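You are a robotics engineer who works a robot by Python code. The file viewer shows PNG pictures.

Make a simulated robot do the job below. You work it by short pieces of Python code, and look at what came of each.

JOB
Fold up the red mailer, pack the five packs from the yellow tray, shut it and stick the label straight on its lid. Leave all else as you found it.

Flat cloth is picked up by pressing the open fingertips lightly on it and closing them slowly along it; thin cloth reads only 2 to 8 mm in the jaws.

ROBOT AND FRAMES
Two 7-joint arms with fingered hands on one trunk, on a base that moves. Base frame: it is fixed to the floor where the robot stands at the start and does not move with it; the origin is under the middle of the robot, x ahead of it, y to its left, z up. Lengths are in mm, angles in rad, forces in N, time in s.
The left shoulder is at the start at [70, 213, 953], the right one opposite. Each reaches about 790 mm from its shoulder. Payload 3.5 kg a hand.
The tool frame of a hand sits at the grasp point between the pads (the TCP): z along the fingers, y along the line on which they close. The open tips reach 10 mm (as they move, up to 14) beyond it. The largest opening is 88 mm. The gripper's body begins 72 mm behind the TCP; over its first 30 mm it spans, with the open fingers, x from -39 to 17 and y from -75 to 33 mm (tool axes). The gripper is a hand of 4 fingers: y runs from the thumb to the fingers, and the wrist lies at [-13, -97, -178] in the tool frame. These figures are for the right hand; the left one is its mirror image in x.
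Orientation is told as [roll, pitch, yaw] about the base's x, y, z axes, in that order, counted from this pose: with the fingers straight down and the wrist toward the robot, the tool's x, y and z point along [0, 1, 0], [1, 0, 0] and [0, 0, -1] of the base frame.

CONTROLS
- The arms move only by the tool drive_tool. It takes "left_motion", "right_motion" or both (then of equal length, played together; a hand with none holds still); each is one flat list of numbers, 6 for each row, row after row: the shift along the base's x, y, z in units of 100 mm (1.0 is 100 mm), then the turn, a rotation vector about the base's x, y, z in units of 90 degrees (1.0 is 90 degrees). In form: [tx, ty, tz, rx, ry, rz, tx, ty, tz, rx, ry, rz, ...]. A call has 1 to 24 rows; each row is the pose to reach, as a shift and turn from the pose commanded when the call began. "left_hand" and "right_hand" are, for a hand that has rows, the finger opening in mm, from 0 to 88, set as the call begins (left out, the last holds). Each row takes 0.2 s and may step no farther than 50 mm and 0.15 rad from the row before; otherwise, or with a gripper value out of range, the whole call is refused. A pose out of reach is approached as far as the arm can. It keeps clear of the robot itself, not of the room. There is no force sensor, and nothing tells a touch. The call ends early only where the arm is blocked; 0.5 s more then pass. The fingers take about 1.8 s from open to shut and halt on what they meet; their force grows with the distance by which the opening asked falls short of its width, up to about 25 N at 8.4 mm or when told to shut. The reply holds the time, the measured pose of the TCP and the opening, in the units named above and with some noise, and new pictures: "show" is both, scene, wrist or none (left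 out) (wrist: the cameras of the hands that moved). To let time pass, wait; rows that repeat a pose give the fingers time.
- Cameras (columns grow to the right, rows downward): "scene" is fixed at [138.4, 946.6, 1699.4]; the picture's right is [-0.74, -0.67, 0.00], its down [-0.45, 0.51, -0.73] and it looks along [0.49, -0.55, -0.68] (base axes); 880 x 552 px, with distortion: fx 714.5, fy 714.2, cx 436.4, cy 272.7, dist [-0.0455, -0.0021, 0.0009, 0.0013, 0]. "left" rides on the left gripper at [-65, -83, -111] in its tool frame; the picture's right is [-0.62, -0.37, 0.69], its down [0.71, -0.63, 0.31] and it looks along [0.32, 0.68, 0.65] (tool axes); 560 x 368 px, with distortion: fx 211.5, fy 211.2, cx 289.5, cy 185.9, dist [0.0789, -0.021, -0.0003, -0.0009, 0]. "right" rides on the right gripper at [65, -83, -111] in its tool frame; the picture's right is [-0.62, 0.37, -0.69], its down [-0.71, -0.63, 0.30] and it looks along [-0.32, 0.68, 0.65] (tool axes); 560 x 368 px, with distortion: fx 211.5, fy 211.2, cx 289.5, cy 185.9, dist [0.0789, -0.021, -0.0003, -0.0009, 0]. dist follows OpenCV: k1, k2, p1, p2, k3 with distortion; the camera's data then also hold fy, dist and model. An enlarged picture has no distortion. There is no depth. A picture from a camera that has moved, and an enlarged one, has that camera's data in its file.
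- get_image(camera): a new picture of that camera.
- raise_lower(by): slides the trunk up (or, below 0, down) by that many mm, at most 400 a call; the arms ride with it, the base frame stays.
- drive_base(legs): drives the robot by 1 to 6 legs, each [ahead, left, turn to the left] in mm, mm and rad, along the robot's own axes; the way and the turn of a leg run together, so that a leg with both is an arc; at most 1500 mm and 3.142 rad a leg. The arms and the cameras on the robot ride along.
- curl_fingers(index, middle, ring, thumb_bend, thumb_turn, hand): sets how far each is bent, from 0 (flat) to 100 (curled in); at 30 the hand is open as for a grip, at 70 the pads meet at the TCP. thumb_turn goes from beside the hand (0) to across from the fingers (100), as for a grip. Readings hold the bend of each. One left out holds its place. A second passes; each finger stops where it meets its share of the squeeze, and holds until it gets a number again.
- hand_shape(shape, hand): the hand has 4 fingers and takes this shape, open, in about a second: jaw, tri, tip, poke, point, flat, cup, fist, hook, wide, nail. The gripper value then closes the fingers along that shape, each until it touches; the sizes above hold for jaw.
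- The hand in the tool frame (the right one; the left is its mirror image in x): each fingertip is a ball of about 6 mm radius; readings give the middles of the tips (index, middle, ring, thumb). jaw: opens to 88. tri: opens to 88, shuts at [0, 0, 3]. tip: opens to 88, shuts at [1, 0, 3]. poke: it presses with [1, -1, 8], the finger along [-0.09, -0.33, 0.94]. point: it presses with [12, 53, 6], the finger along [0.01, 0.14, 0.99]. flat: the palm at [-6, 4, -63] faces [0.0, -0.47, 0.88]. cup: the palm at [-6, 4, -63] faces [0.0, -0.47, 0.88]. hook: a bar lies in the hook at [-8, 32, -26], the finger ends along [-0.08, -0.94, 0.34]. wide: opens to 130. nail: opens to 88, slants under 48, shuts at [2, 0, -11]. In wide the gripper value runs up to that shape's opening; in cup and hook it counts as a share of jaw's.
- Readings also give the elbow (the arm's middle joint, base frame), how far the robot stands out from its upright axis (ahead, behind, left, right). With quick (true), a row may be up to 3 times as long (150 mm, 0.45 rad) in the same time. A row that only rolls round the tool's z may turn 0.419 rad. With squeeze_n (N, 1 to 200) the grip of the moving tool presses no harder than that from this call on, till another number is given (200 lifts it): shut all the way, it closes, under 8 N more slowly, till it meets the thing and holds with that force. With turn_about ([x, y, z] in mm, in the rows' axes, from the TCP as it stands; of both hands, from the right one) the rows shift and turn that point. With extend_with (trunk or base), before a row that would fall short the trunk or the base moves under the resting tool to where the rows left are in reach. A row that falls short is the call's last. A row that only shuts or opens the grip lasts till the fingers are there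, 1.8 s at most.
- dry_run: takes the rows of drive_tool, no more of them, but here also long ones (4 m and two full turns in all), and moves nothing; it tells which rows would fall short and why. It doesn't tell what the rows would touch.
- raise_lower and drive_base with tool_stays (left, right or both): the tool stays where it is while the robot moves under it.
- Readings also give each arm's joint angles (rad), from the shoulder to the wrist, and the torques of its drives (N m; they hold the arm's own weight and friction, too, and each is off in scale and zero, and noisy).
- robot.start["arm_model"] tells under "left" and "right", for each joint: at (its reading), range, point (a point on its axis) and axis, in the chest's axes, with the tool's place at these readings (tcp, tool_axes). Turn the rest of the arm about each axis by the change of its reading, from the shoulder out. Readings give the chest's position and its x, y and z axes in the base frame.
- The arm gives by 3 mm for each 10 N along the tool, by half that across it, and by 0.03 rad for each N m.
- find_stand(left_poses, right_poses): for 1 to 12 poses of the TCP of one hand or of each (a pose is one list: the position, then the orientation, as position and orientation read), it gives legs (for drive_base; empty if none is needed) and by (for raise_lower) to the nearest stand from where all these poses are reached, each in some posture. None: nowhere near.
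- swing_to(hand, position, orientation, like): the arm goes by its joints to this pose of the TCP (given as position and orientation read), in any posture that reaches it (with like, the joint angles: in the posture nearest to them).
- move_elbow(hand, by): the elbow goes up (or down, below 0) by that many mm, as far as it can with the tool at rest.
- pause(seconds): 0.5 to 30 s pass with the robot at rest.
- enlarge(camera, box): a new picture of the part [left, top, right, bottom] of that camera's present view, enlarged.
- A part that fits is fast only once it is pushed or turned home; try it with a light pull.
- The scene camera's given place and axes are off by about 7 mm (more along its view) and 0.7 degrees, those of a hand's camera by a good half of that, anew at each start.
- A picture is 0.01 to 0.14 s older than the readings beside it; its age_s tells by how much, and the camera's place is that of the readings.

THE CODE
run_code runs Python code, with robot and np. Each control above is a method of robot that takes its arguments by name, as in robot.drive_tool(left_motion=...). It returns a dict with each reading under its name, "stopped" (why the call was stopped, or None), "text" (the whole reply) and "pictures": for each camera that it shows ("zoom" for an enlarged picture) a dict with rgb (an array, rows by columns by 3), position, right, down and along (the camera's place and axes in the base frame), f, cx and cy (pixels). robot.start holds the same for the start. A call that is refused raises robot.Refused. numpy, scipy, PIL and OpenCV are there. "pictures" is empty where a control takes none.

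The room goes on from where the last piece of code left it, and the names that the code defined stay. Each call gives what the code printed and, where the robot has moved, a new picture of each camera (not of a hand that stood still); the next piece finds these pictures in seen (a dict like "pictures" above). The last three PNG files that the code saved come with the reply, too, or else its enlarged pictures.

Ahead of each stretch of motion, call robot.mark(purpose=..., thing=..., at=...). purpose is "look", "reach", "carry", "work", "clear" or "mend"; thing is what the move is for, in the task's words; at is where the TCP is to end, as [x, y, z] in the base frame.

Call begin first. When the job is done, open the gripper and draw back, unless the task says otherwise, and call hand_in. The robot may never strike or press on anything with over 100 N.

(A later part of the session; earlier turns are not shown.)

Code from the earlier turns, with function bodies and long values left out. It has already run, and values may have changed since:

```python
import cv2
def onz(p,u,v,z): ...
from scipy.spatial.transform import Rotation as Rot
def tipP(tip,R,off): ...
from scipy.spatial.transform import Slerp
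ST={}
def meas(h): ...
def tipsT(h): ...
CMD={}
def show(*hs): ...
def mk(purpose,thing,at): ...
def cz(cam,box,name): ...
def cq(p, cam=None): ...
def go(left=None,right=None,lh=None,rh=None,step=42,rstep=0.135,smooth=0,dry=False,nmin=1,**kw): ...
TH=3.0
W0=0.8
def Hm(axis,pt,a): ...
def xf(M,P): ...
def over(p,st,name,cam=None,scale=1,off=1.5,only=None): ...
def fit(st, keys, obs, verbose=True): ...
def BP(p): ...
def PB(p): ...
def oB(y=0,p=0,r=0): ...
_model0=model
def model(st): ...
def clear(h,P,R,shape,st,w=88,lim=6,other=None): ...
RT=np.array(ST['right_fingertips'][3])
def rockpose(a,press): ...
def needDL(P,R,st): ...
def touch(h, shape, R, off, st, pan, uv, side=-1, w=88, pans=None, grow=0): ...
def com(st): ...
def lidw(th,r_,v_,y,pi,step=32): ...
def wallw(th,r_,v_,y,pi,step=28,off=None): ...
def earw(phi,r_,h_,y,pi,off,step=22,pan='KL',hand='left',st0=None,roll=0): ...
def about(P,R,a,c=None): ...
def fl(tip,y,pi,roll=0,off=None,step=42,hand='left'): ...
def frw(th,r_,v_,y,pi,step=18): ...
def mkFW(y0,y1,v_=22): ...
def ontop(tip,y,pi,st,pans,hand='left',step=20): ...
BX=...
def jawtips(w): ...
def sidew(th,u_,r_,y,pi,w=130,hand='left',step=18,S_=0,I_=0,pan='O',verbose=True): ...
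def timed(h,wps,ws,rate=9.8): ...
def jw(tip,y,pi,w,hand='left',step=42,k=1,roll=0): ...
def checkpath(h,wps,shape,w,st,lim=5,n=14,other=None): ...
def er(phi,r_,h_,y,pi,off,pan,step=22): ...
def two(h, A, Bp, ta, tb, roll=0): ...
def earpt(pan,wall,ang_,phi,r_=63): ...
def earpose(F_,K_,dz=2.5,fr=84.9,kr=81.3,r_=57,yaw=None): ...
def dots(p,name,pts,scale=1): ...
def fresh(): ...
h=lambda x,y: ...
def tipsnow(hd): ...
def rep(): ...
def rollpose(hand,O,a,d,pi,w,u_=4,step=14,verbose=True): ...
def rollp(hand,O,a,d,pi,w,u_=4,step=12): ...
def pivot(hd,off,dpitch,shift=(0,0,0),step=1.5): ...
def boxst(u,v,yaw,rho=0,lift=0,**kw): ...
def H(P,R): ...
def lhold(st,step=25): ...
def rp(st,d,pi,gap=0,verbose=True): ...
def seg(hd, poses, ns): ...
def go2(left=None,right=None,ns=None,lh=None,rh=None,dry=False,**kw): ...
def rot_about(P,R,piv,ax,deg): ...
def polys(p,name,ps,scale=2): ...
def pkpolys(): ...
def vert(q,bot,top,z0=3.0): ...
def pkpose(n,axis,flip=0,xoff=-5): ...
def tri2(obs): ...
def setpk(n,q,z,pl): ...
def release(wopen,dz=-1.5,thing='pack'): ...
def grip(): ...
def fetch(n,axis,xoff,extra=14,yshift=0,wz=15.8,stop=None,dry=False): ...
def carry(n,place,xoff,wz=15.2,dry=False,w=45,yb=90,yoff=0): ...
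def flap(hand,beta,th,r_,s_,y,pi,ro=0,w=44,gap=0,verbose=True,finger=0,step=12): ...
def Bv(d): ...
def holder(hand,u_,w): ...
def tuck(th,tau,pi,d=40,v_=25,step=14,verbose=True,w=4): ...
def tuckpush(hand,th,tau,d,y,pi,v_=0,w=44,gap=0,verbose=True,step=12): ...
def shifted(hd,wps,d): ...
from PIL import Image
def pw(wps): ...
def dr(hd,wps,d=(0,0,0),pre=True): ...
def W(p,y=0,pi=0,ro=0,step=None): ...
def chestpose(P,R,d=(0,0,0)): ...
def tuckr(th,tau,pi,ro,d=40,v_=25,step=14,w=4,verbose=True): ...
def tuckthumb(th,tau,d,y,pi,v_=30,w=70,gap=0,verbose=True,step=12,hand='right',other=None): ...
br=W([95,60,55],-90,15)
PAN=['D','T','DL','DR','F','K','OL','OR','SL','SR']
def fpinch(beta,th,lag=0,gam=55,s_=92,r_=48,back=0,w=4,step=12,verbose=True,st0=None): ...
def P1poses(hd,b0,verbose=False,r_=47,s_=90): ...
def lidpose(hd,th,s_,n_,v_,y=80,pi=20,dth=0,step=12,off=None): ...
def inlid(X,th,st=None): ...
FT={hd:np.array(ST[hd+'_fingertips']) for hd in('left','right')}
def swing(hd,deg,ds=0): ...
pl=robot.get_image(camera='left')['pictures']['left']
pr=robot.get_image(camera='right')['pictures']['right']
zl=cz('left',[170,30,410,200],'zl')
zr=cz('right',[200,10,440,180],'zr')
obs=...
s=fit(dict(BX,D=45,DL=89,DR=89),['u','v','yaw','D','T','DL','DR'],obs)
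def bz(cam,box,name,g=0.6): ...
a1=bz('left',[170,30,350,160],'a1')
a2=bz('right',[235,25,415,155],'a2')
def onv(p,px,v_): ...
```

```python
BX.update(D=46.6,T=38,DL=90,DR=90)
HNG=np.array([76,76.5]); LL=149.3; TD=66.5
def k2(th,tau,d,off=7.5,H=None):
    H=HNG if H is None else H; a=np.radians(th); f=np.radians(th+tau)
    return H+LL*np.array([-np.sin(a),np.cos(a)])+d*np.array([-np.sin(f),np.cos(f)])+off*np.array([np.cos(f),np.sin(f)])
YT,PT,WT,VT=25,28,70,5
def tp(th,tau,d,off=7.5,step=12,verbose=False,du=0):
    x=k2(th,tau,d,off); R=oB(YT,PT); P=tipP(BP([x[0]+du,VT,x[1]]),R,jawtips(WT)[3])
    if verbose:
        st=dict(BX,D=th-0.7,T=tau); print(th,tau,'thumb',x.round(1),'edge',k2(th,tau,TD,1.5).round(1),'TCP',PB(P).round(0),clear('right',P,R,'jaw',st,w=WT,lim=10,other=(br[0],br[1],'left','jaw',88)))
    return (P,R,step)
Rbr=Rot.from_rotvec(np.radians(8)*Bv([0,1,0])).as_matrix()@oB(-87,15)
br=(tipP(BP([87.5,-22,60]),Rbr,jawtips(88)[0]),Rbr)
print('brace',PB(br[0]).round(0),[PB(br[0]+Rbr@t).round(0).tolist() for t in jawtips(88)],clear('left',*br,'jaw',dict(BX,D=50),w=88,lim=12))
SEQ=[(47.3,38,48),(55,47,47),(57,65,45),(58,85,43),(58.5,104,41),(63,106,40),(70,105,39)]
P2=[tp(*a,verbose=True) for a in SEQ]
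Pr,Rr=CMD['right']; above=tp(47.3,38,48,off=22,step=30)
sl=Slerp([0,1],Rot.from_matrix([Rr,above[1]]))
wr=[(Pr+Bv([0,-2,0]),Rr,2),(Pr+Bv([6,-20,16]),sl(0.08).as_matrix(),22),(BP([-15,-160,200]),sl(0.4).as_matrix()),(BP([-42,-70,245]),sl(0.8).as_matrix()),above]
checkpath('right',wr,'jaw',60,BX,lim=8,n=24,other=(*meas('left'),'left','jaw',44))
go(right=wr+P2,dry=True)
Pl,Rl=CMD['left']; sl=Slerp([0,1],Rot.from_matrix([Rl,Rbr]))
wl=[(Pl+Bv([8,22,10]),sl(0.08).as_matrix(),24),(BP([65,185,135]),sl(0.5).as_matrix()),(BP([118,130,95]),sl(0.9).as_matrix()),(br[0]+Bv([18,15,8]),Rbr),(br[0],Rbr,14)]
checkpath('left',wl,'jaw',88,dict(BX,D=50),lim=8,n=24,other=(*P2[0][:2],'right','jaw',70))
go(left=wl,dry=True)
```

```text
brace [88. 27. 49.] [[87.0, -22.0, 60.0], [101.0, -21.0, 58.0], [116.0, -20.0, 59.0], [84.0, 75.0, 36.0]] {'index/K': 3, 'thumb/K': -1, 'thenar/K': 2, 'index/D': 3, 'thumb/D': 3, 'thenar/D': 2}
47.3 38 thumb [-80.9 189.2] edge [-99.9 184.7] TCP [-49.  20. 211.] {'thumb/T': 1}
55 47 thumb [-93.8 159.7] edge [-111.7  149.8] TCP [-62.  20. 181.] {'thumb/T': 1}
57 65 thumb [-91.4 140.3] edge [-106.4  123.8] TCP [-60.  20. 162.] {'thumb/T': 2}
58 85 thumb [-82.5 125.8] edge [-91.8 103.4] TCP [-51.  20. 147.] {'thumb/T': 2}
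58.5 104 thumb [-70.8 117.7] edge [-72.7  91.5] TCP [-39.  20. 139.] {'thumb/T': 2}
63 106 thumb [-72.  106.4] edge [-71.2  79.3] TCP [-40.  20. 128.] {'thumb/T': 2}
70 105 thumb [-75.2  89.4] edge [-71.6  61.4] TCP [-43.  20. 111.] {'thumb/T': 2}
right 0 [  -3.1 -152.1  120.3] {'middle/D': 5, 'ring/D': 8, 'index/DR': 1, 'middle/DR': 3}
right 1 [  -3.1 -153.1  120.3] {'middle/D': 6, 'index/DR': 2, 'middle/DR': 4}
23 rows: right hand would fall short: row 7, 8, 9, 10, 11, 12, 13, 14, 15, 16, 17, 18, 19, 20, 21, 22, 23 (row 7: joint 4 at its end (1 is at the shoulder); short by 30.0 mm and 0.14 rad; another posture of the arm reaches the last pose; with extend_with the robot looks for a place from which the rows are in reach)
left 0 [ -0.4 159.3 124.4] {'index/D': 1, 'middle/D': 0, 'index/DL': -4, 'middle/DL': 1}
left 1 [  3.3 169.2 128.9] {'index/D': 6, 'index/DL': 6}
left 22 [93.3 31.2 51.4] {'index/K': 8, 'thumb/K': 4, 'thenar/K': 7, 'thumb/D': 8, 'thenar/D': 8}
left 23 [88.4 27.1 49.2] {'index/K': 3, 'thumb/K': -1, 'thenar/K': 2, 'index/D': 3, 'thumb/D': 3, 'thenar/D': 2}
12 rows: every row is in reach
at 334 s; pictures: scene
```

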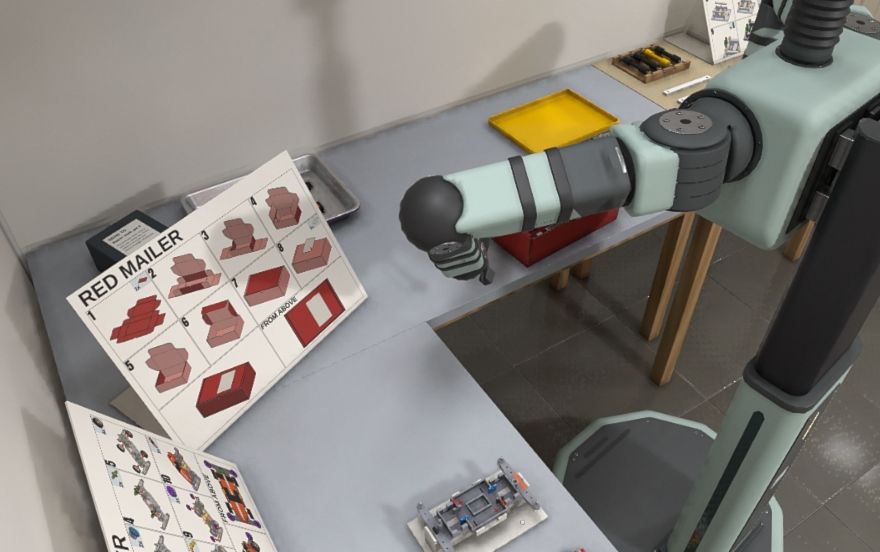

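```python
def tp(th,tau,d,pi,off=7.5,step=12,verbose=False,du=0,dw=0):
    x=k2(th,tau,d,off); R=oB(YT,pi); P=tipP(BP([x[0]+du,VT,x[1]+dw]),R,jawtips(WT)[3])
    if verbose:
        st=dict(BX,D=th-0.7,T=tau); print(th,tau,'thumb',x.round(1),'edge',k2(th,tau,TD,1.5).round(1),'TCP',PB(P).round(0),clear('right',P,R,'jaw',st,w=WT,lim=10,other=(br[0],br[1],'left','jaw',88)))
    return (P,R,step)
SEQ=[(47.3,38,48,4),(55,47,47,7),(57,65,45.5,13),(58,85,44,20),(58.5,104,43,26),(63,106,42,28),(70,105,41,30)]
for YT in (20,30,40):
  for VT in (5,30):
    P2=[tp(*a) for a in SEQ]; above=tp(47.3,38,48,4,off=22,step=30)
    sl=Slerp([0,1],Rot.from_matrix([Rr,above[1]]))
    wr=[(Pr+Bv([0,-2,0]),Rr,2),(Pr+Bv([8,-20,14]),sl(0.08).as_matrix(),22),(BP([40,-155,180]),sl(0.5).as_matrix()),(BP([15,-55,225]),sl(0.88).as_matrix()),above]
    print(YT,VT,end=' '); go(right=wr+P2,dry=True)
```

```text
20 5 24 rows: right hand would fall short: row 19, 21, 22, 23, 24 (row 19: the arm would meet the robot's body; short by 11.0 mm and 0.052 rad; another posture of the arm reaches the last pose; with extend_with the robot looks for a place from which the rows are in reach)
20 30 24 rows: right hand would fall short: row 20, 21, 22, 23, 24 (row 20: the arm would meet the robot's body; short by 6.0 mm and 0.052 rad; another posture of the arm reaches the last pose; with extend_with the robot looks for a place from which the rows are in reach)
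30 5 23 rows: right hand would fall short: row 21, 22, 23 (row 21: joint 2, 5 at its end (1 is at the shoulder); short by 9.0 mm and 0.087 rad; another posture of the arm reaches the last pose; with extend_with the robot looks for a place from which the rows are in reach)
30 30 24 rows: right hand would fall short: row 22, 23, 24 (row 22: the arm would meet the robot's body; short by 9.0 mm and 0.07 rad; another posture of the arm reaches the last pose; with extend_with the robot looks for a place from which the rows are in reach)
40 5 23 rows: right hand would fall short: row 21 (row 21: the arm would meet the robot's body; short by 9.0 mm and 0.07 rad; another posture of the arm reaches the last pose; with extend_with the robot looks for a place from which the rows are in reach)
40 30 24 rows: every row is in reach
at 334 s; pictures: scene
```

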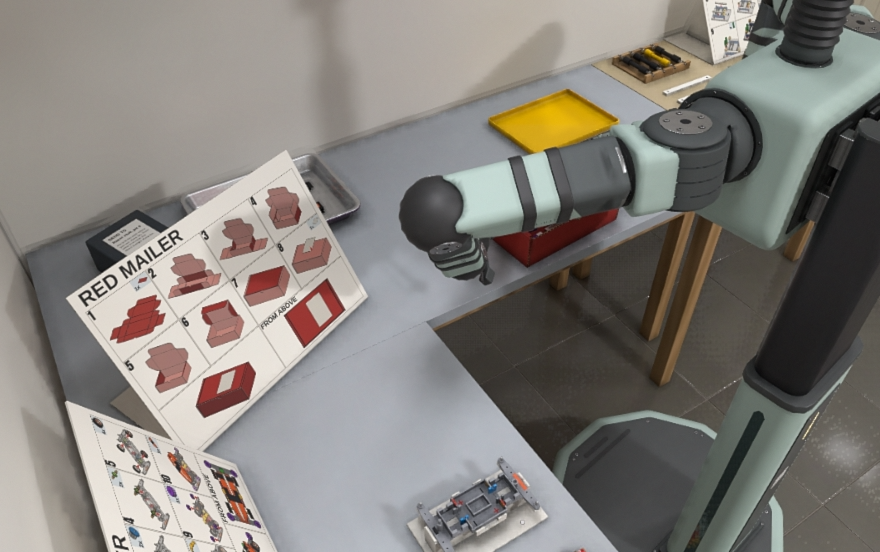

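```python
def tp(th,tau,d,pi,off=7.5,step=12,verbose=False,du=0,dw=0):
    x=k2(th,tau,d,off); R=oB(YT,pi,RT*min(1,pi/26)); P=tipP(BP([x[0]+du,VT,x[1]+dw]),R,jawtips(WT)[3])
    if verbose:
        st=dict(BX,D=th-0.7,T=tau); print(th,tau,'thumb',x.round(1),'edge',k2(th,tau,TD,1.5).round(1),'TCP',PB(P).round(0),'wrist',PB(P+R@[-13,-97,-178]).round(0),clear('right',P,R,'jaw',st,w=WT,lim=10,other=(br[0],br[1],'left','jaw',88)))
    return (P,R,step)
print(ST['right_joint angles'])
for YT,RT,VT in [(25,20,10),(25,35,10),(10,35,10),(35,20,10),(40,0,20),(50,0,20),(25,-15,10),(0,45,10),(35,20,30)]:
    P2=[tp(*a) for a in SEQ]; above=tp(47.3,38,48,4,off=22,step=30)
    sl=Slerp([0,1],Rot.from_matrix([Rr,above[1]]))
    wr=[(Pr+Bv([0,-2,0]),Rr,2),(Pr+Bv([8,-20,14]),sl(0.08).as_matrix(),22),(BP([40,-155,180]),sl(0.5).as_matrix()),(BP([15,-55,225]),sl(0.88).as_matrix()),above]
    print(YT,RT,VT,end=' '); go(right=wr+P2,dry=True); tp(*SEQ[-1],verbose=True)
```

```text
[1.653, 0.815, 0.073, 2.061, -1.159, -0.007, -2.925]
25 20 10 24 rows: right hand would fall short: row 21 (row 21: the arm can't take that pose from this posture; short by 3.0 mm and 0.035 rad; another posture of the arm reaches the last pose; with extend_with the robot looks for a place from which the rows are in reach)
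70 105 thumb [-75.3  87.4] edge [-71.6  61.4] TCP [-44.  24. 110.] wrist [-163. -112.  202.] {'thumb/F': 9, 'middle/D': 10, 'thumb/D': 8, 'thenar/D': 7, 'thumb/T': 2, 'thenar/T': 6}
25 35 10 25 rows: every row is in reach
70 105 thumb [-75.3  87.4] edge [-71.6  61.4] TCP [-43.  23. 110.] wrist [-135. -144.  181.] {'thumb/F': 9, 'middle/D': 8, 'ring/D': 7, 'thumb/D': 2, 'thenar/D': -2, 'palm/D': 5, 'cuff/D': 5, 'thumb/T': 0, 'thenar/T': -3, 'palm/T': 6, 'cuff/T': 5}
10 35 10 25 rows: every row is in reach
70 105 thumb [-75.3  87.4] edge [-71.6  61.4] TCP [-41.  15. 110.] wrist [-172. -123.  181.] {'thumb/F': 9, 'middle/D': 10, 'ring/D': 7, 'thumb/D': 9, 'thenar/D': 6, 'palm/D': 8, 'thumb/T': 2, 'thenar/T': 4, 'palm/T': 9}
35 20 10 23 rows: every row is in reach
70 105 thumb [-75.3  87.4] edge [-71.6  61.4] TCP [-47.  29. 110.] wrist [-140. -126.  202.] {'thumb/F': 9, 'index/D': 9, 'middle/D': 8, 'ring/D': 10, 'thumb/D': 5, 'thenar/D': 4, 'thumb/T': 2, 'thenar/T': 2}
40 0 20 23 rows: right hand would fall short: row 21 (row 21: the arm would meet the robot's body; short by 4.0 mm and 0.035 rad; another posture of the arm reaches the last pose; with extend_with the robot looks for a place from which the rows are in reach)
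70 105 thumb [-75.3  87.4] edge [-71.6  61.4] TCP [-49.  42. 110.] wrist [-173.  -79.  216.] {'thumb/F': 8, 'index/D': 6, 'middle/D': 9, 'thumb/T': 2}
50 0 20 23 rows: every row is in reach
70 105 thumb [-75.3  87.4] edge [-71.6  61.4] TCP [-53.  46. 110.] wrist [-155.  -95.  216.] {'thumb/F': 8, 'index/D': 3, 'middle/D': 6, 'thumb/T': 2}
25 -15 10 24 rows: right hand would fall short: row 20, 21, 22, 23, 24 (row 20: the arm would meet the robot's body; short by 12.0 mm and 0.105 rad; another posture of the arm reaches the last pose; with extend_with the robot looks for a place from which the rows are in reach)
70 105 thumb [-75.3  87.4] edge [-71.6  61.4] TCP [-45.  25. 110.] wrist [-214.  -17.  213.] {'thumb/F': 9, 'index/D': 9, 'thumb/T': 2}
0 45 10 27 rows: right hand would fall short: row 19, 20, 21, 22, 23, 24 (row 19: the arm would meet the robot's body; short by 8.0 mm and 0.122 rad; another posture of the arm reaches the last pose; with extend_with the robot looks for a place from which the rows are in reach)
70 105 thumb [-75.3  87.4] edge [-71.6  61.4] TCP [-41.   8. 109.] wrist [-183. -127.  162.] {'thumb/F': 9, 'middle/D': 9, 'ring/D': 4, 'thenar/D': 7, 'palm/D': -2, 'thumb/T': 2, 'thenar/T': 5, 'palm/T': -1}
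35 20 30 24 rows: every row is in reach
70 105 thumb [-75.3  87.4] edge [-71.6  61.4] TCP [-47.  49. 110.] wrist [-140. -106.  202.] {'thumb/F': 8, 'index/D': 9, 'middle/D': 8, 'ring/D': 10, 'thumb/D': 5, 'thenar/D': 4, 'thumb/T': 2, 'thenar/T': 2}
at 334 s; pictures: scene
```

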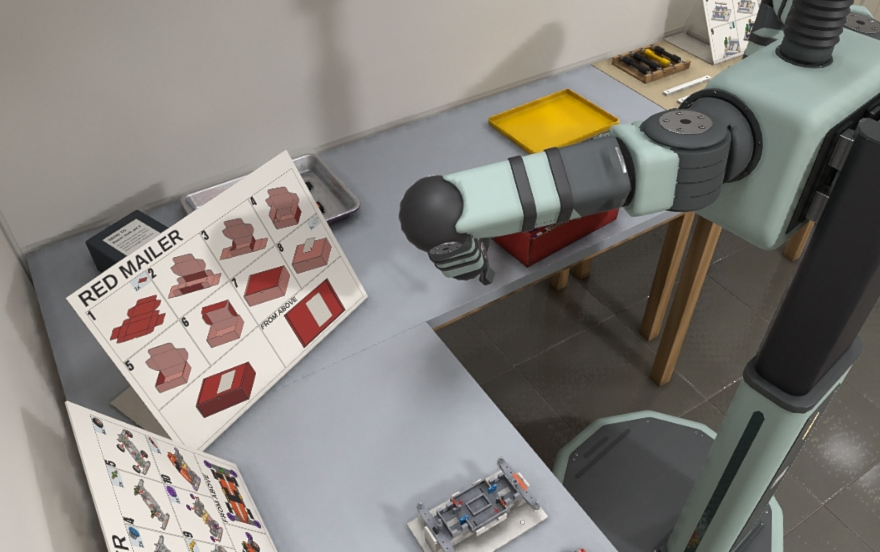

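```python
YT,RT,VT,WT=45,8,20,82
Rbr=Rot.from_rotvec(np.radians(8)*Bv([0,1,0])).as_matrix()@oB(-89,15)
br=(tipP(BP([87.5,-24,60]),Rbr,jawtips(88)[0]),Rbr)
P2=[tp(*a,verbose=True) for a in SEQ]; above=tp(47.3,38,48,4,off=20,step=30)
sl=Slerp([0,1],Rot.from_matrix([Rr,above[1]]))
wr=[(Pr+Bv([8,-20,14]),sl(0.08).as_matrix(),22),(BP([40,-155,180]),sl(0.5).as_matrix()),(BP([10,-50,228]),sl(0.9).as_matrix()),above]
checkpath('right',wr,'jaw',WT,BX,lim=8,n=24,other=(*meas('left'),'left','jaw',44))
assert go(right=wr+P2,dry=True)
# left: 4 mm further in and the ring finger turned further over the lid
es=model(BX)['D'][0][:3,0]; ix=Pl+Rl@FT['left'][0]
Pn,Rn=rot_about(Pl,Rl,ix,es,-8); Pn=Pn+Bv([0,-4,0])
print([inlid(Pn+Rn@t,47.3).round(1).tolist() for t in FT['left']],[inlid(Pl+Rl@t,47.3).round(1).tolist() for t in FT['left']])
```

```text
47.3 38 thumb [-80.9 189.2] edge [-99.9 184.7] TCP [-48.  53. 194.] wrist [-113.  -36.  364.] {'thumb/T': 1}
55 47 thumb [-93.8 159.7] edge [-111.7  149.8] TCP [-61.  53. 167.] wrist [-130.  -44.  331.] {'index/D': 7, 'index/T': 9, 'thumb/T': 1}
57 65 thumb [-91.8 140.1] edge [-106.4  123.8] TCP [-60.  52. 152.] wrist [-137.  -61.  302.] {'index/D': 4, 'middle/D': 9, 'thumb/T': 2}
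58 85 thumb [-83.1 125. ] edge [-91.8 103.4] TCP [-52.  51. 143.] wrist [-136.  -79.  274.] {'index/D': 7, 'thumb/T': 2}
58.5 104 thumb [-71.4 115.8] edge [-72.7  91.5] TCP [-42.  49. 138.] wrist [-131.  -93.  252.] {'thumb/T': 2}
63 106 thumb [-72.4 104.5] edge [-71.2  79.3] TCP [-43.  49. 128.] wrist [-135.  -96.  236.] {'thumb/D': 9, 'thenar/D': 9, 'thumb/T': 2, 'thenar/T': 7}
70 105 thumb [-75.3  87.4] edge [-71.6  61.4] TCP [-47.  48. 112.] wrist [-141. -100.  215.] {'thumb/F': 8, 'thumb/D': 6, 'thenar/D': 5, 'thumb/T': 2, 'thenar/T': 4}
right 0 [   0.4 -160.1  126.6] {'index/D': 6, 'middle/D': 2, 'index/DR': -1, 'middle/DR': 2}
right 1 [   4.  -169.1  132.8] {'index/DR': 8}
22 rows: every row is in reach
[[95.0, 117.8, 22.6], [96.6, 117.2, 10.3], [108.7, 96.4, -4.7], [77.3, 171.9, 19.2]] [[95.0, 121.8, 22.6], [96.6, 122.9, 10.3], [108.7, 104.4, -7.4], [77.3, 175.9, 26.7]]
at 334 s; pictures: scene
```

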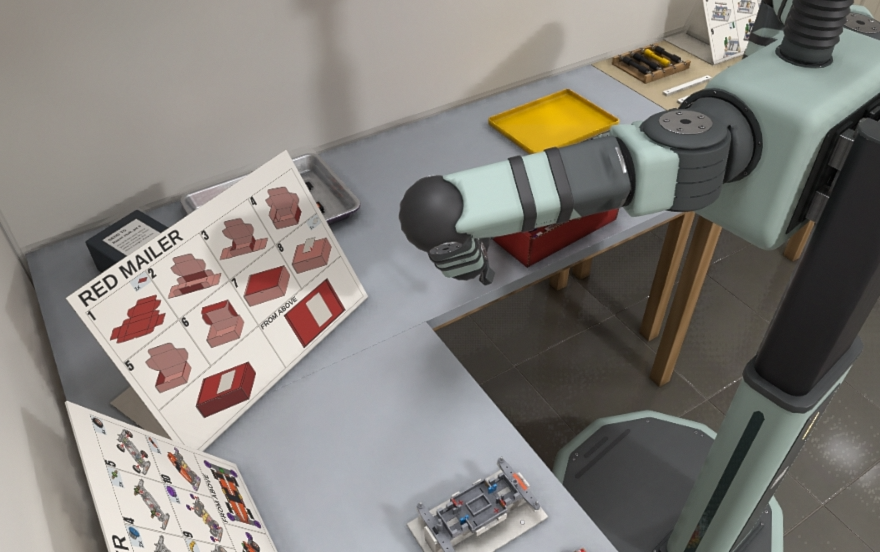

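```python
SEQ=[(47.3,38,48,5),(55,47,47,11),(57,65,45.5,18),(58,85,44,23),(58.5,104,43,27),(63,106,42,29),(70,105,41,31)]
P2=[tp(*a) for a in SEQ]; above=tp(47.3,38,48,5,off=20,step=30); wr[-1]=above
assert go(right=wr+P2,dry=True)
Pn=Pn+Bv([0,1,0])
mk('reach','tuck flap of the red mailer',P2[0][0])
go2(left=[(Pn,Rn),(Pn,Rn)],right=[(Pr+Bv([0,-1,0]),Rr),(Pr+Bv([12,-30,20]),sl(0.12).as_matrix())],ns=[1,2])
go(right=wr[1:],rh=WT,smooth=1)
show()
pl=robot.get_image(camera='left')['pictures']['left']; pl['cam']='left'
pr=robot.get_image(camera='right')['pictures']['right']; pr['cam']='right'
over(pl,BX,'ol',cam='left',scale=2,only=PAN); over(pr,BX,'or',cam='right',scale=2,only=PAN)
print(ST['right_joint angles'])
```

```text
22 rows: every row is in reach
left P [-74.6  45.3 121.8] ypr [-99.8  14.7  53.3] err [ 0.2  2.9 -0.9] rot [-0.4  0.   0.3] w 41.9 elbow [-342.   330.2  413.6]
   tips [[-79.3, 17.4, 123.5], [-71.3, 18.4, 134.6], [-64.9, 2.3, 150.3], [-68.3, 72.8, 113.5]] tq [7.6, 0.21, 4.13, 0.85, -0.67, -0.4, 0.02]
right P [-114.1  -52.4  205.7] ypr [49.9  5.2  1.7] err [-1.5  1.7 -1.6] rot [ 0.2 -0.   0.2] w 81.0 elbow [-202.3 -260.3  647.8]
   tips [[-87.1, -13.0, 207.4], [-76.4, -21.8, 207.2], [-65.7, -32.0, 209.7], [-144.3, -87.4, 199.4]] tq [10.56, 3.6, 0.8, -2.46, -0.2, 0.49, 0.05]
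[2.466, -0.188, 0.614, 2.251, 0.098, 0.499, -0.18]
at 339 s; pictures: scene, right, left, ol.png, or.png
```

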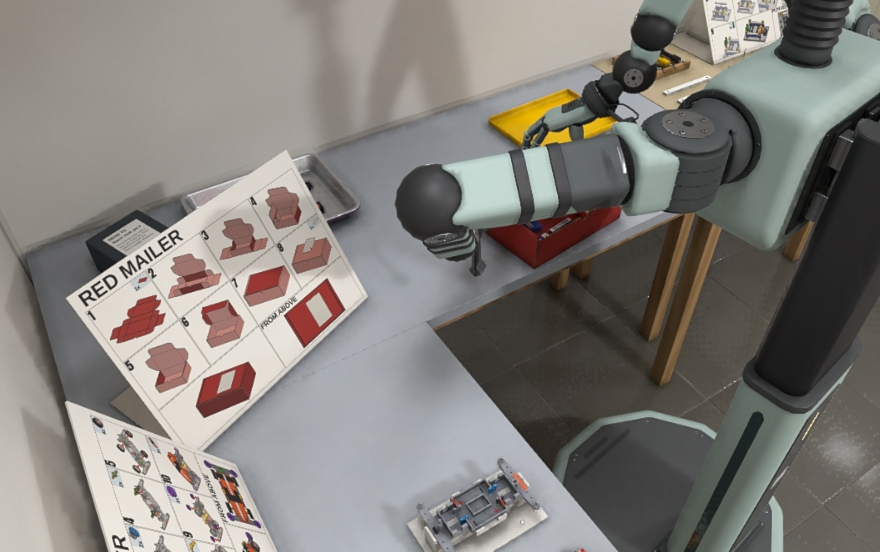

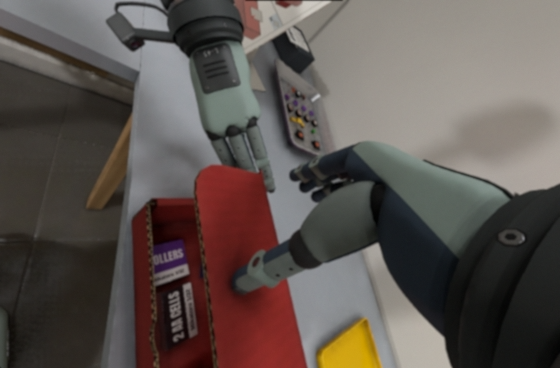

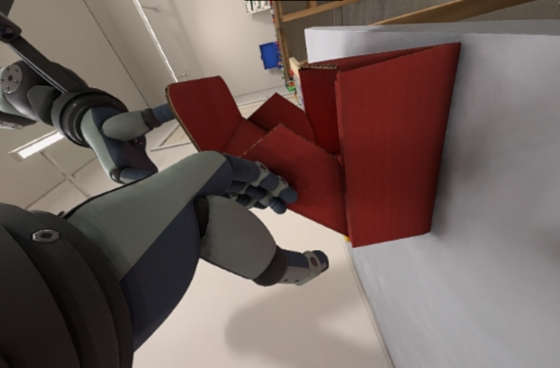

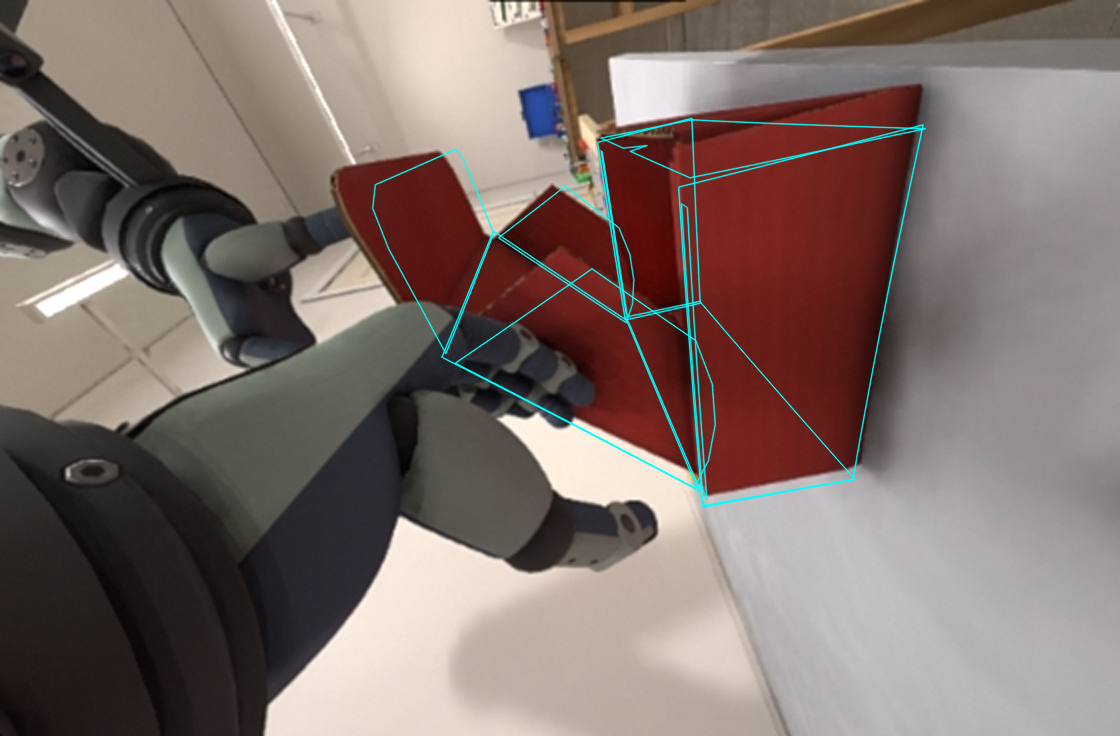

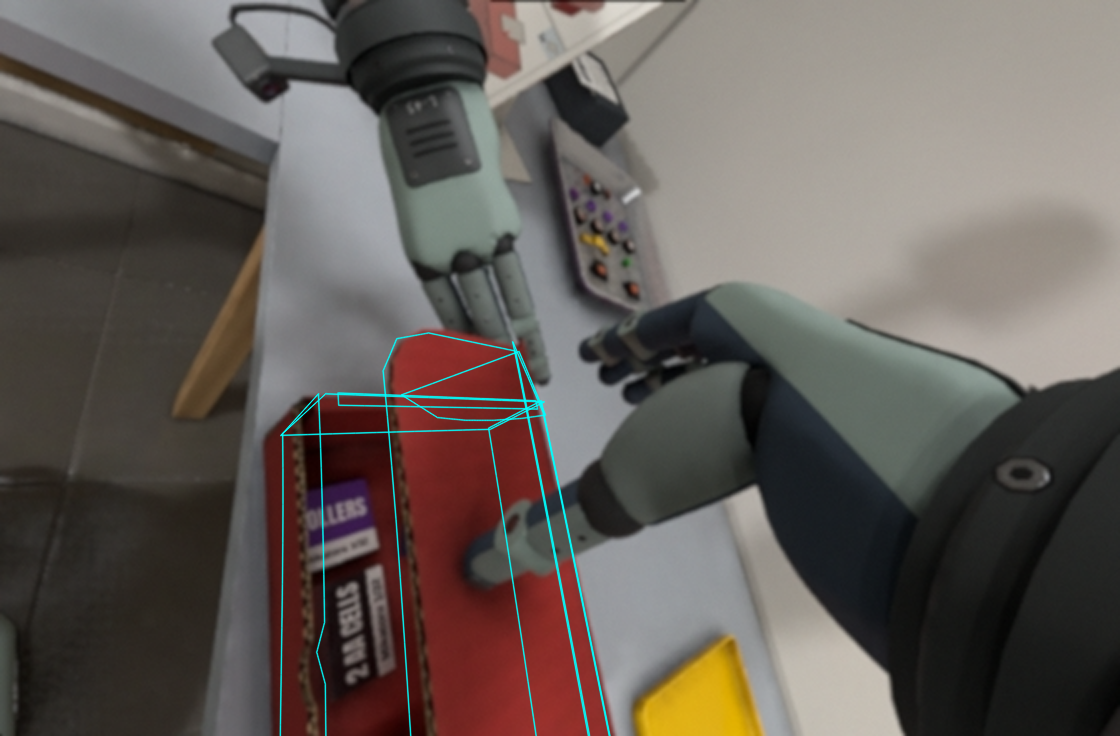

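```python
_m0old=_model0
def _model0(st):
    out=_m0old(st); zc=W0+TH/2; B=out['base'][0]; D=out['D'][0]
    def add(n,M,pts): out[n]=(M,np.array([[a,b,zc] for a,b in pts],float))
    add('base',B,[(-81,-119.3),(-81,119.3),(78,119.3),(78,-119.3)])
    add('F',B@Hm([0,1,0],[-81,0,zc],90),[(-81,-119),(-154,-119),(-154,-10),(-143,0),(-154,10),(-154,119),(-81,119)])
    add('D',D,[(152,-109.5),(301.3,-109.5),(301.3,109.5),(152,109.5)])
    add('T',D@Hm([0,-1,0],[301.3,0,zc],st.get('T',0)),[(301.3,-105),(347,-105),(361.5,-99),(367.8,-84.5),(367.8,84.5),(361.5,99),(347,105),(301.3,105)])
    return out
a1=bz('left',[150,30,480,250],'a1'); a2=bz('right',[110,150,330,300],'a2')
z=cz('scene',[450,130,650,290],'zs')
```

```text
at 339 s; pictures: a1.png, a2.png, zs.png
```

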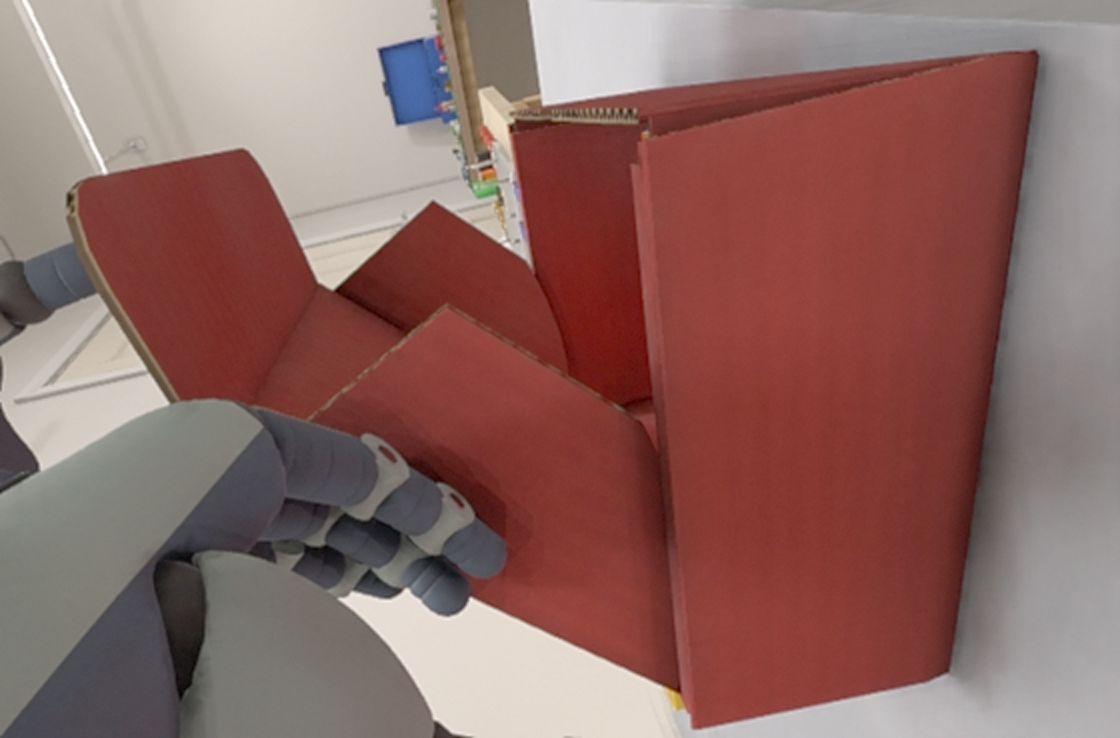

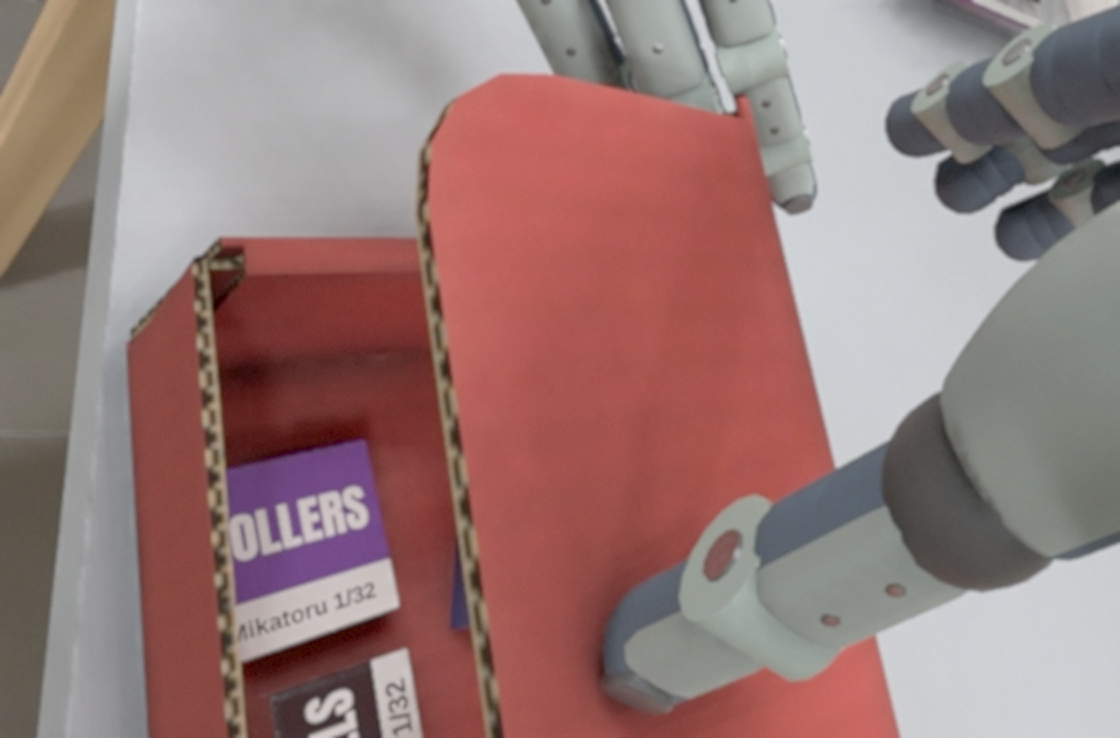

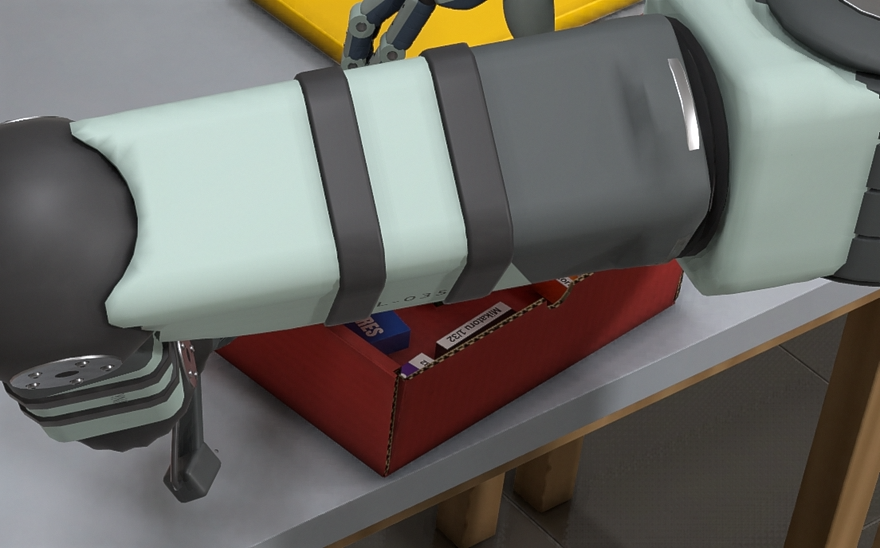

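```python
obs=[(a1,'T',(367.8,-84.5,1.5),h(244,148)),(a1,'T',(367.8,84.5,0),h(80,180)),(a1,'DR',(270.5,-173,0),h(434,201)),(a1,'DL',(270.5,173,0),h(448,305)),(a1,'base',(-82,120.5,-1.5),h(1038,51)),(a1,'base',(79.5,120.5,-1.5),h(949,672)),(a1,'K',(152,120,-1.5),h(696,728)),(a1,'F',(-154,-119,0),h(512,116)),(a1,'F',(-154,119,0),h(638,117)),(a1,'D',(301.3,-106,1.5),h(318,285)),
(a2,'T',(367.8,84.5,0),h(424,150)),(a2,'D',(301.3,109.5,-1.5),h(746,97)),(a2,'F',(-154,119,0),h(200,262)),(a2,'base',(-82,119,0),h(129,342)),
(z,'base',(-82,120,-1.5),(386,476)),(z,'base',(-82,-120,-1.5),(675,304)),(z,'F',(-154,119,0),(399,377))]
s=fit(dict(BX,D=43),['u','v','yaw','D','T','DL','DR'],obs)
over(pl,s,'ol',cam='left',scale=2,only=PAN); over(pr,s,'or',cam='right',scale=2,only=PAN)
print('left tips',[inlid(t,s['D']+.7,s).round(1).tolist() for t in tipsT('left')])
x=xf(np.linalg.inv(model(s)['T'][0]),tipsT('right')[3]); print('thumb on tuck d,v,n',x[0]-301.3,x[1],x[2]-W0-TH/2)
```

```text
{'u': -65.9, 'v': -106.9, 'yaw': 6.1, 'F': 87.5, 'K': 90.7, 'D': 44.0, 'DL': 113.6, 'roll': 0, 'KL': 90, 'T': 34.7, 'tilt': 0, 'FL': 90, 'OL': 90, 'SL': 90, 'IL': 90, 'FR': 90, 'KR': 90, 'OR': 90, 'SR': 90, 'IR': 90, 'DR': 71.3, 'w': 0} 
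res mm [[-0.6, 0.5], [0.1, 2.9], [1.5, 1.5], [0.6, 1.2], [2.3, -2.7], [-0.9, 3.9], [-1.8, 1.6], [-1.4, 0.3], [1.2, 3.8], [2.0, -0.6], [-0.0, 4.9], [-0.2, 1.1], [1.5, -2.3], [-5.1, 1.8], [1.0, 3.0], [3.7, 4.0], [0.2, 0.4]]
left tips [[87.9, 125.1, 21.7], [90.0, 125.1, 8.2], [97.9, 108.5, -6.2], [69.0, 178.9, 16.8]]
thumb on tuck d,v,n 50.323310233942095 27.684450830916134 -7.887202383998516
at 339 s; pictures: ol.png, or.png
```

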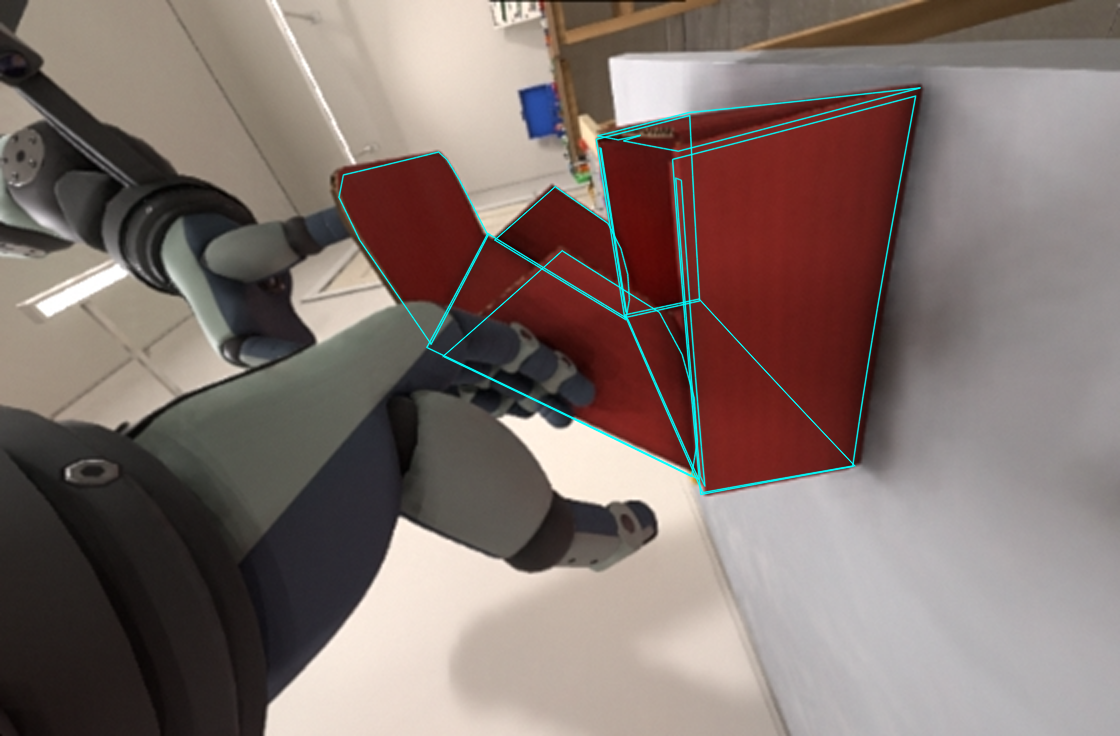

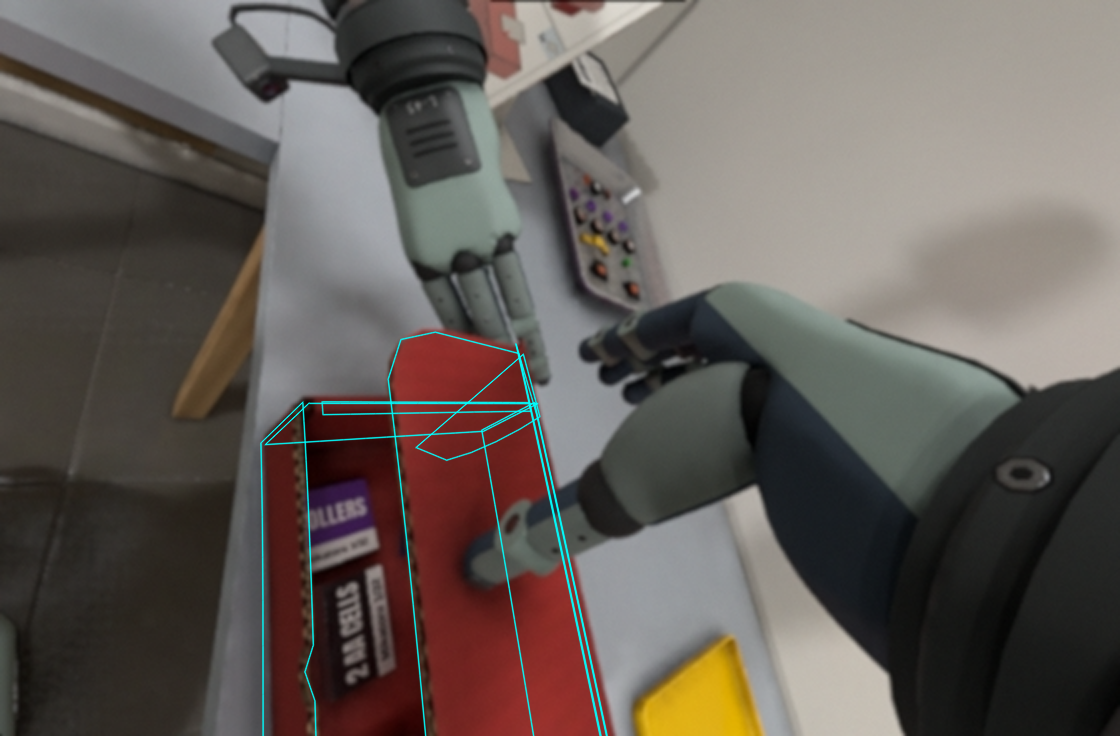

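```python
s=fit(dict(BX,D=43),['u','v','yaw','D','T'],obs)
x=xf(np.linalg.inv(model(s)['T'][0]),tipsT('right')[3]); print('thumb on tuck d,v,n',x[0]-301.3,x[1],x[2]-W0-TH/2)
BX.update({k:s[k] for k in('u','v','yaw','D','T')})
print(PB(tipsT('right')[3]).round(1), k2(BX['D']+.7,BX['T'],x[0]-301.3).round(1), ST['right_fingertips'], jawtips(WT)[3])
HNG=np.array([76.8,76.4])
VT=26; YT=44
Rbr=Rot.from_rotvec(np.radians(8)*Bv([0,1,0])).as_matrix()@oB(-89,15)
br=(tipP(BP([88.5,-20,60]),Rbr,jawtips(88)[0]),Rbr)
take=tp(50,39,49,8,verbose=True)
Pl,Rl=CMD['left']; sl=Slerp([0,1],Rot.from_matrix([Rl,Rbr]))
wl=[(Pl+Bv([10,30,12]),sl(0.1).as_matrix(),24),(BP([70,188,135]),sl(0.5).as_matrix()),(BP([118,130,95]),sl(0.9).as_matrix()),(br[0]+Bv([18,15,8]),Rbr),(br[0],Rbr,14)]
checkpath('left',wl,'jaw',88,dict(BX,D=50),lim=8,n=24,other=(*take[:2],'right','jaw',WT))
go(left=wl,dry=True)
SEQ=[(55,48,48,11),(57,65,46.5,18),(58,85,45,23),(58.5,104,44,27),(63,106,43,29),(70,105,42,31)]
go(right=[take]+[tp(*a) for a in SEQ],dry=True)
```

```text
{'u': -66.2, 'v': -106.9, 'yaw': 6.2, 'F': 87.5, 'K': 90.7, 'D': 43.5, 'DL': 90, 'roll': 0, 'KL': 90, 'T': 35.9, 'tilt': 0, 'FL': 90, 'OL': 90, 'SL': 90, 'IL': 90, 'FR': 90, 'KR': 90, 'OR': 90, 'SR': 90, 'IR': 90, 'DR': 90, 'w': 0} 
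res mm [[-0.4, 0.9], [0.3, 3.2], [2.7, 1.1], [3.4, 2.9], [2.4, -3.2], [-0.7, 3.6], [-1.8, 1.3], [-1.5, -0.0], [1.1, 3.3], [1.3, 0.1], [0.2, 5.0], [0.6, 0.8], [1.0, -2.3], [-5.7, 1.8], [1.3, 3.3], [3.9, 4.1], [0.6, 0.7]]
thumb on tuck d,v,n 50.64104250223079 27.784539645589973 -7.502304130257573
[-75.6  27.8 199.4] [-76.7 199.6] [[4.7, 47.5, 2.7], [-9.2, 47.6, 2.5], [-23.8, 46.9, -0.5], [0.5, -46.7, 2.1]] [  0.  -47.    1.6]
50 39 thumb [-86.4 180.7] edge [-104.  175.] TCP [-53.  58. 189.] wrist [-126.  -41.  351.] {'thumb/T': 0}
left 0 [ 11.  159.7 126.8] {'index/D': 0, 'middle/D': 0, 'index/DL': -3, 'middle/DL': 2}
left 1 [ 14.4 170.  130.9] {'index/D': 7, 'index/DL': 7}
left 23 [91.1 29.  49. ] {'index/K': 4, 'thumb/K': 3, 'thenar/K': 6, 'index/D': 5, 'thumb/D': 8, 'thenar/D': 7}
12 rows: every row is in reach
10 rows: every row is in reach
at 339 s; pictures: scene
```

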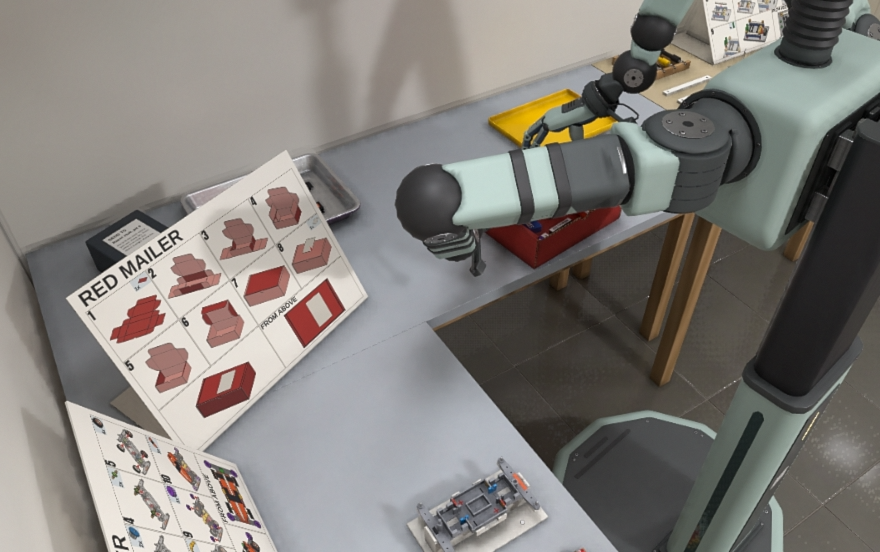

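```python
mk('reach','back wall of the red mailer',br[0])
go2(left=[(Pl,Rl),wl[0][:2]],right=[(0.5*(CMD['right'][0]+take[0]),take[1]),take[:2]],ns=[1,2])
go(left=wl[1:],lh=88,smooth=1)
show()
pl=robot.get_image(camera='left')['pictures']['left']; pl['cam']='left'
pr=robot.get_image(camera='right')['pictures']['right']; pr['cam']='right'
s=dict(BX,D=49.3,T=39)
over(pl,s,'ol',cam='left',scale=2,only=PAN); over(pr,s,'or',cam='right',scale=2,only=PAN)
print([PB(t).round(1).tolist() for t in tipsT('left')],PB(tipsT('right')[3]).round(1))
```

```text
left P [ 20.5 -66.5  47.3] ypr [-80.7  14.8  -8. ] err [-0.8  1.7 -1.7] rot [-0.  -0.3  0.1] w 88.2 elbow [-184.5  163.4  375.8]
   tips [[23.7, -115.1, 58.6], [36.4, -112.8, 55.0], [51.7, -111.7, 56.6], [12.5, -19.5, 33.6]] tq [13.63, 0.51, 4.21, -1.6, -0.67, -0.2, 0.0]
right P [-126.1  -55.8  189. ] ypr [50.7  7.8  2.5] err [-0.8 -1.   0.2] rot [-0.1  0.2  0.5] w 75.3 elbow [-190.7 -257.7  633.9]
   tips [[-99.8, -16.1, 193.0], [-88.9, -24.8, 192.6], [-78.2, -34.9, 194.8], [-153.6, -89.0, 180.9]] tq [10.53, 3.32, 1.15, -2.47, -0.33, 0.48, 0.1]
[[88.5, -17.8, 58.6], [101.4, -16.9, 55.0], [116.6, -17.5, 56.6], [87.7, 78.4, 33.6]] [-84.9  27.2 180.9]
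at 343 s; pictures: scene, right, left, ol.png, or.png
```

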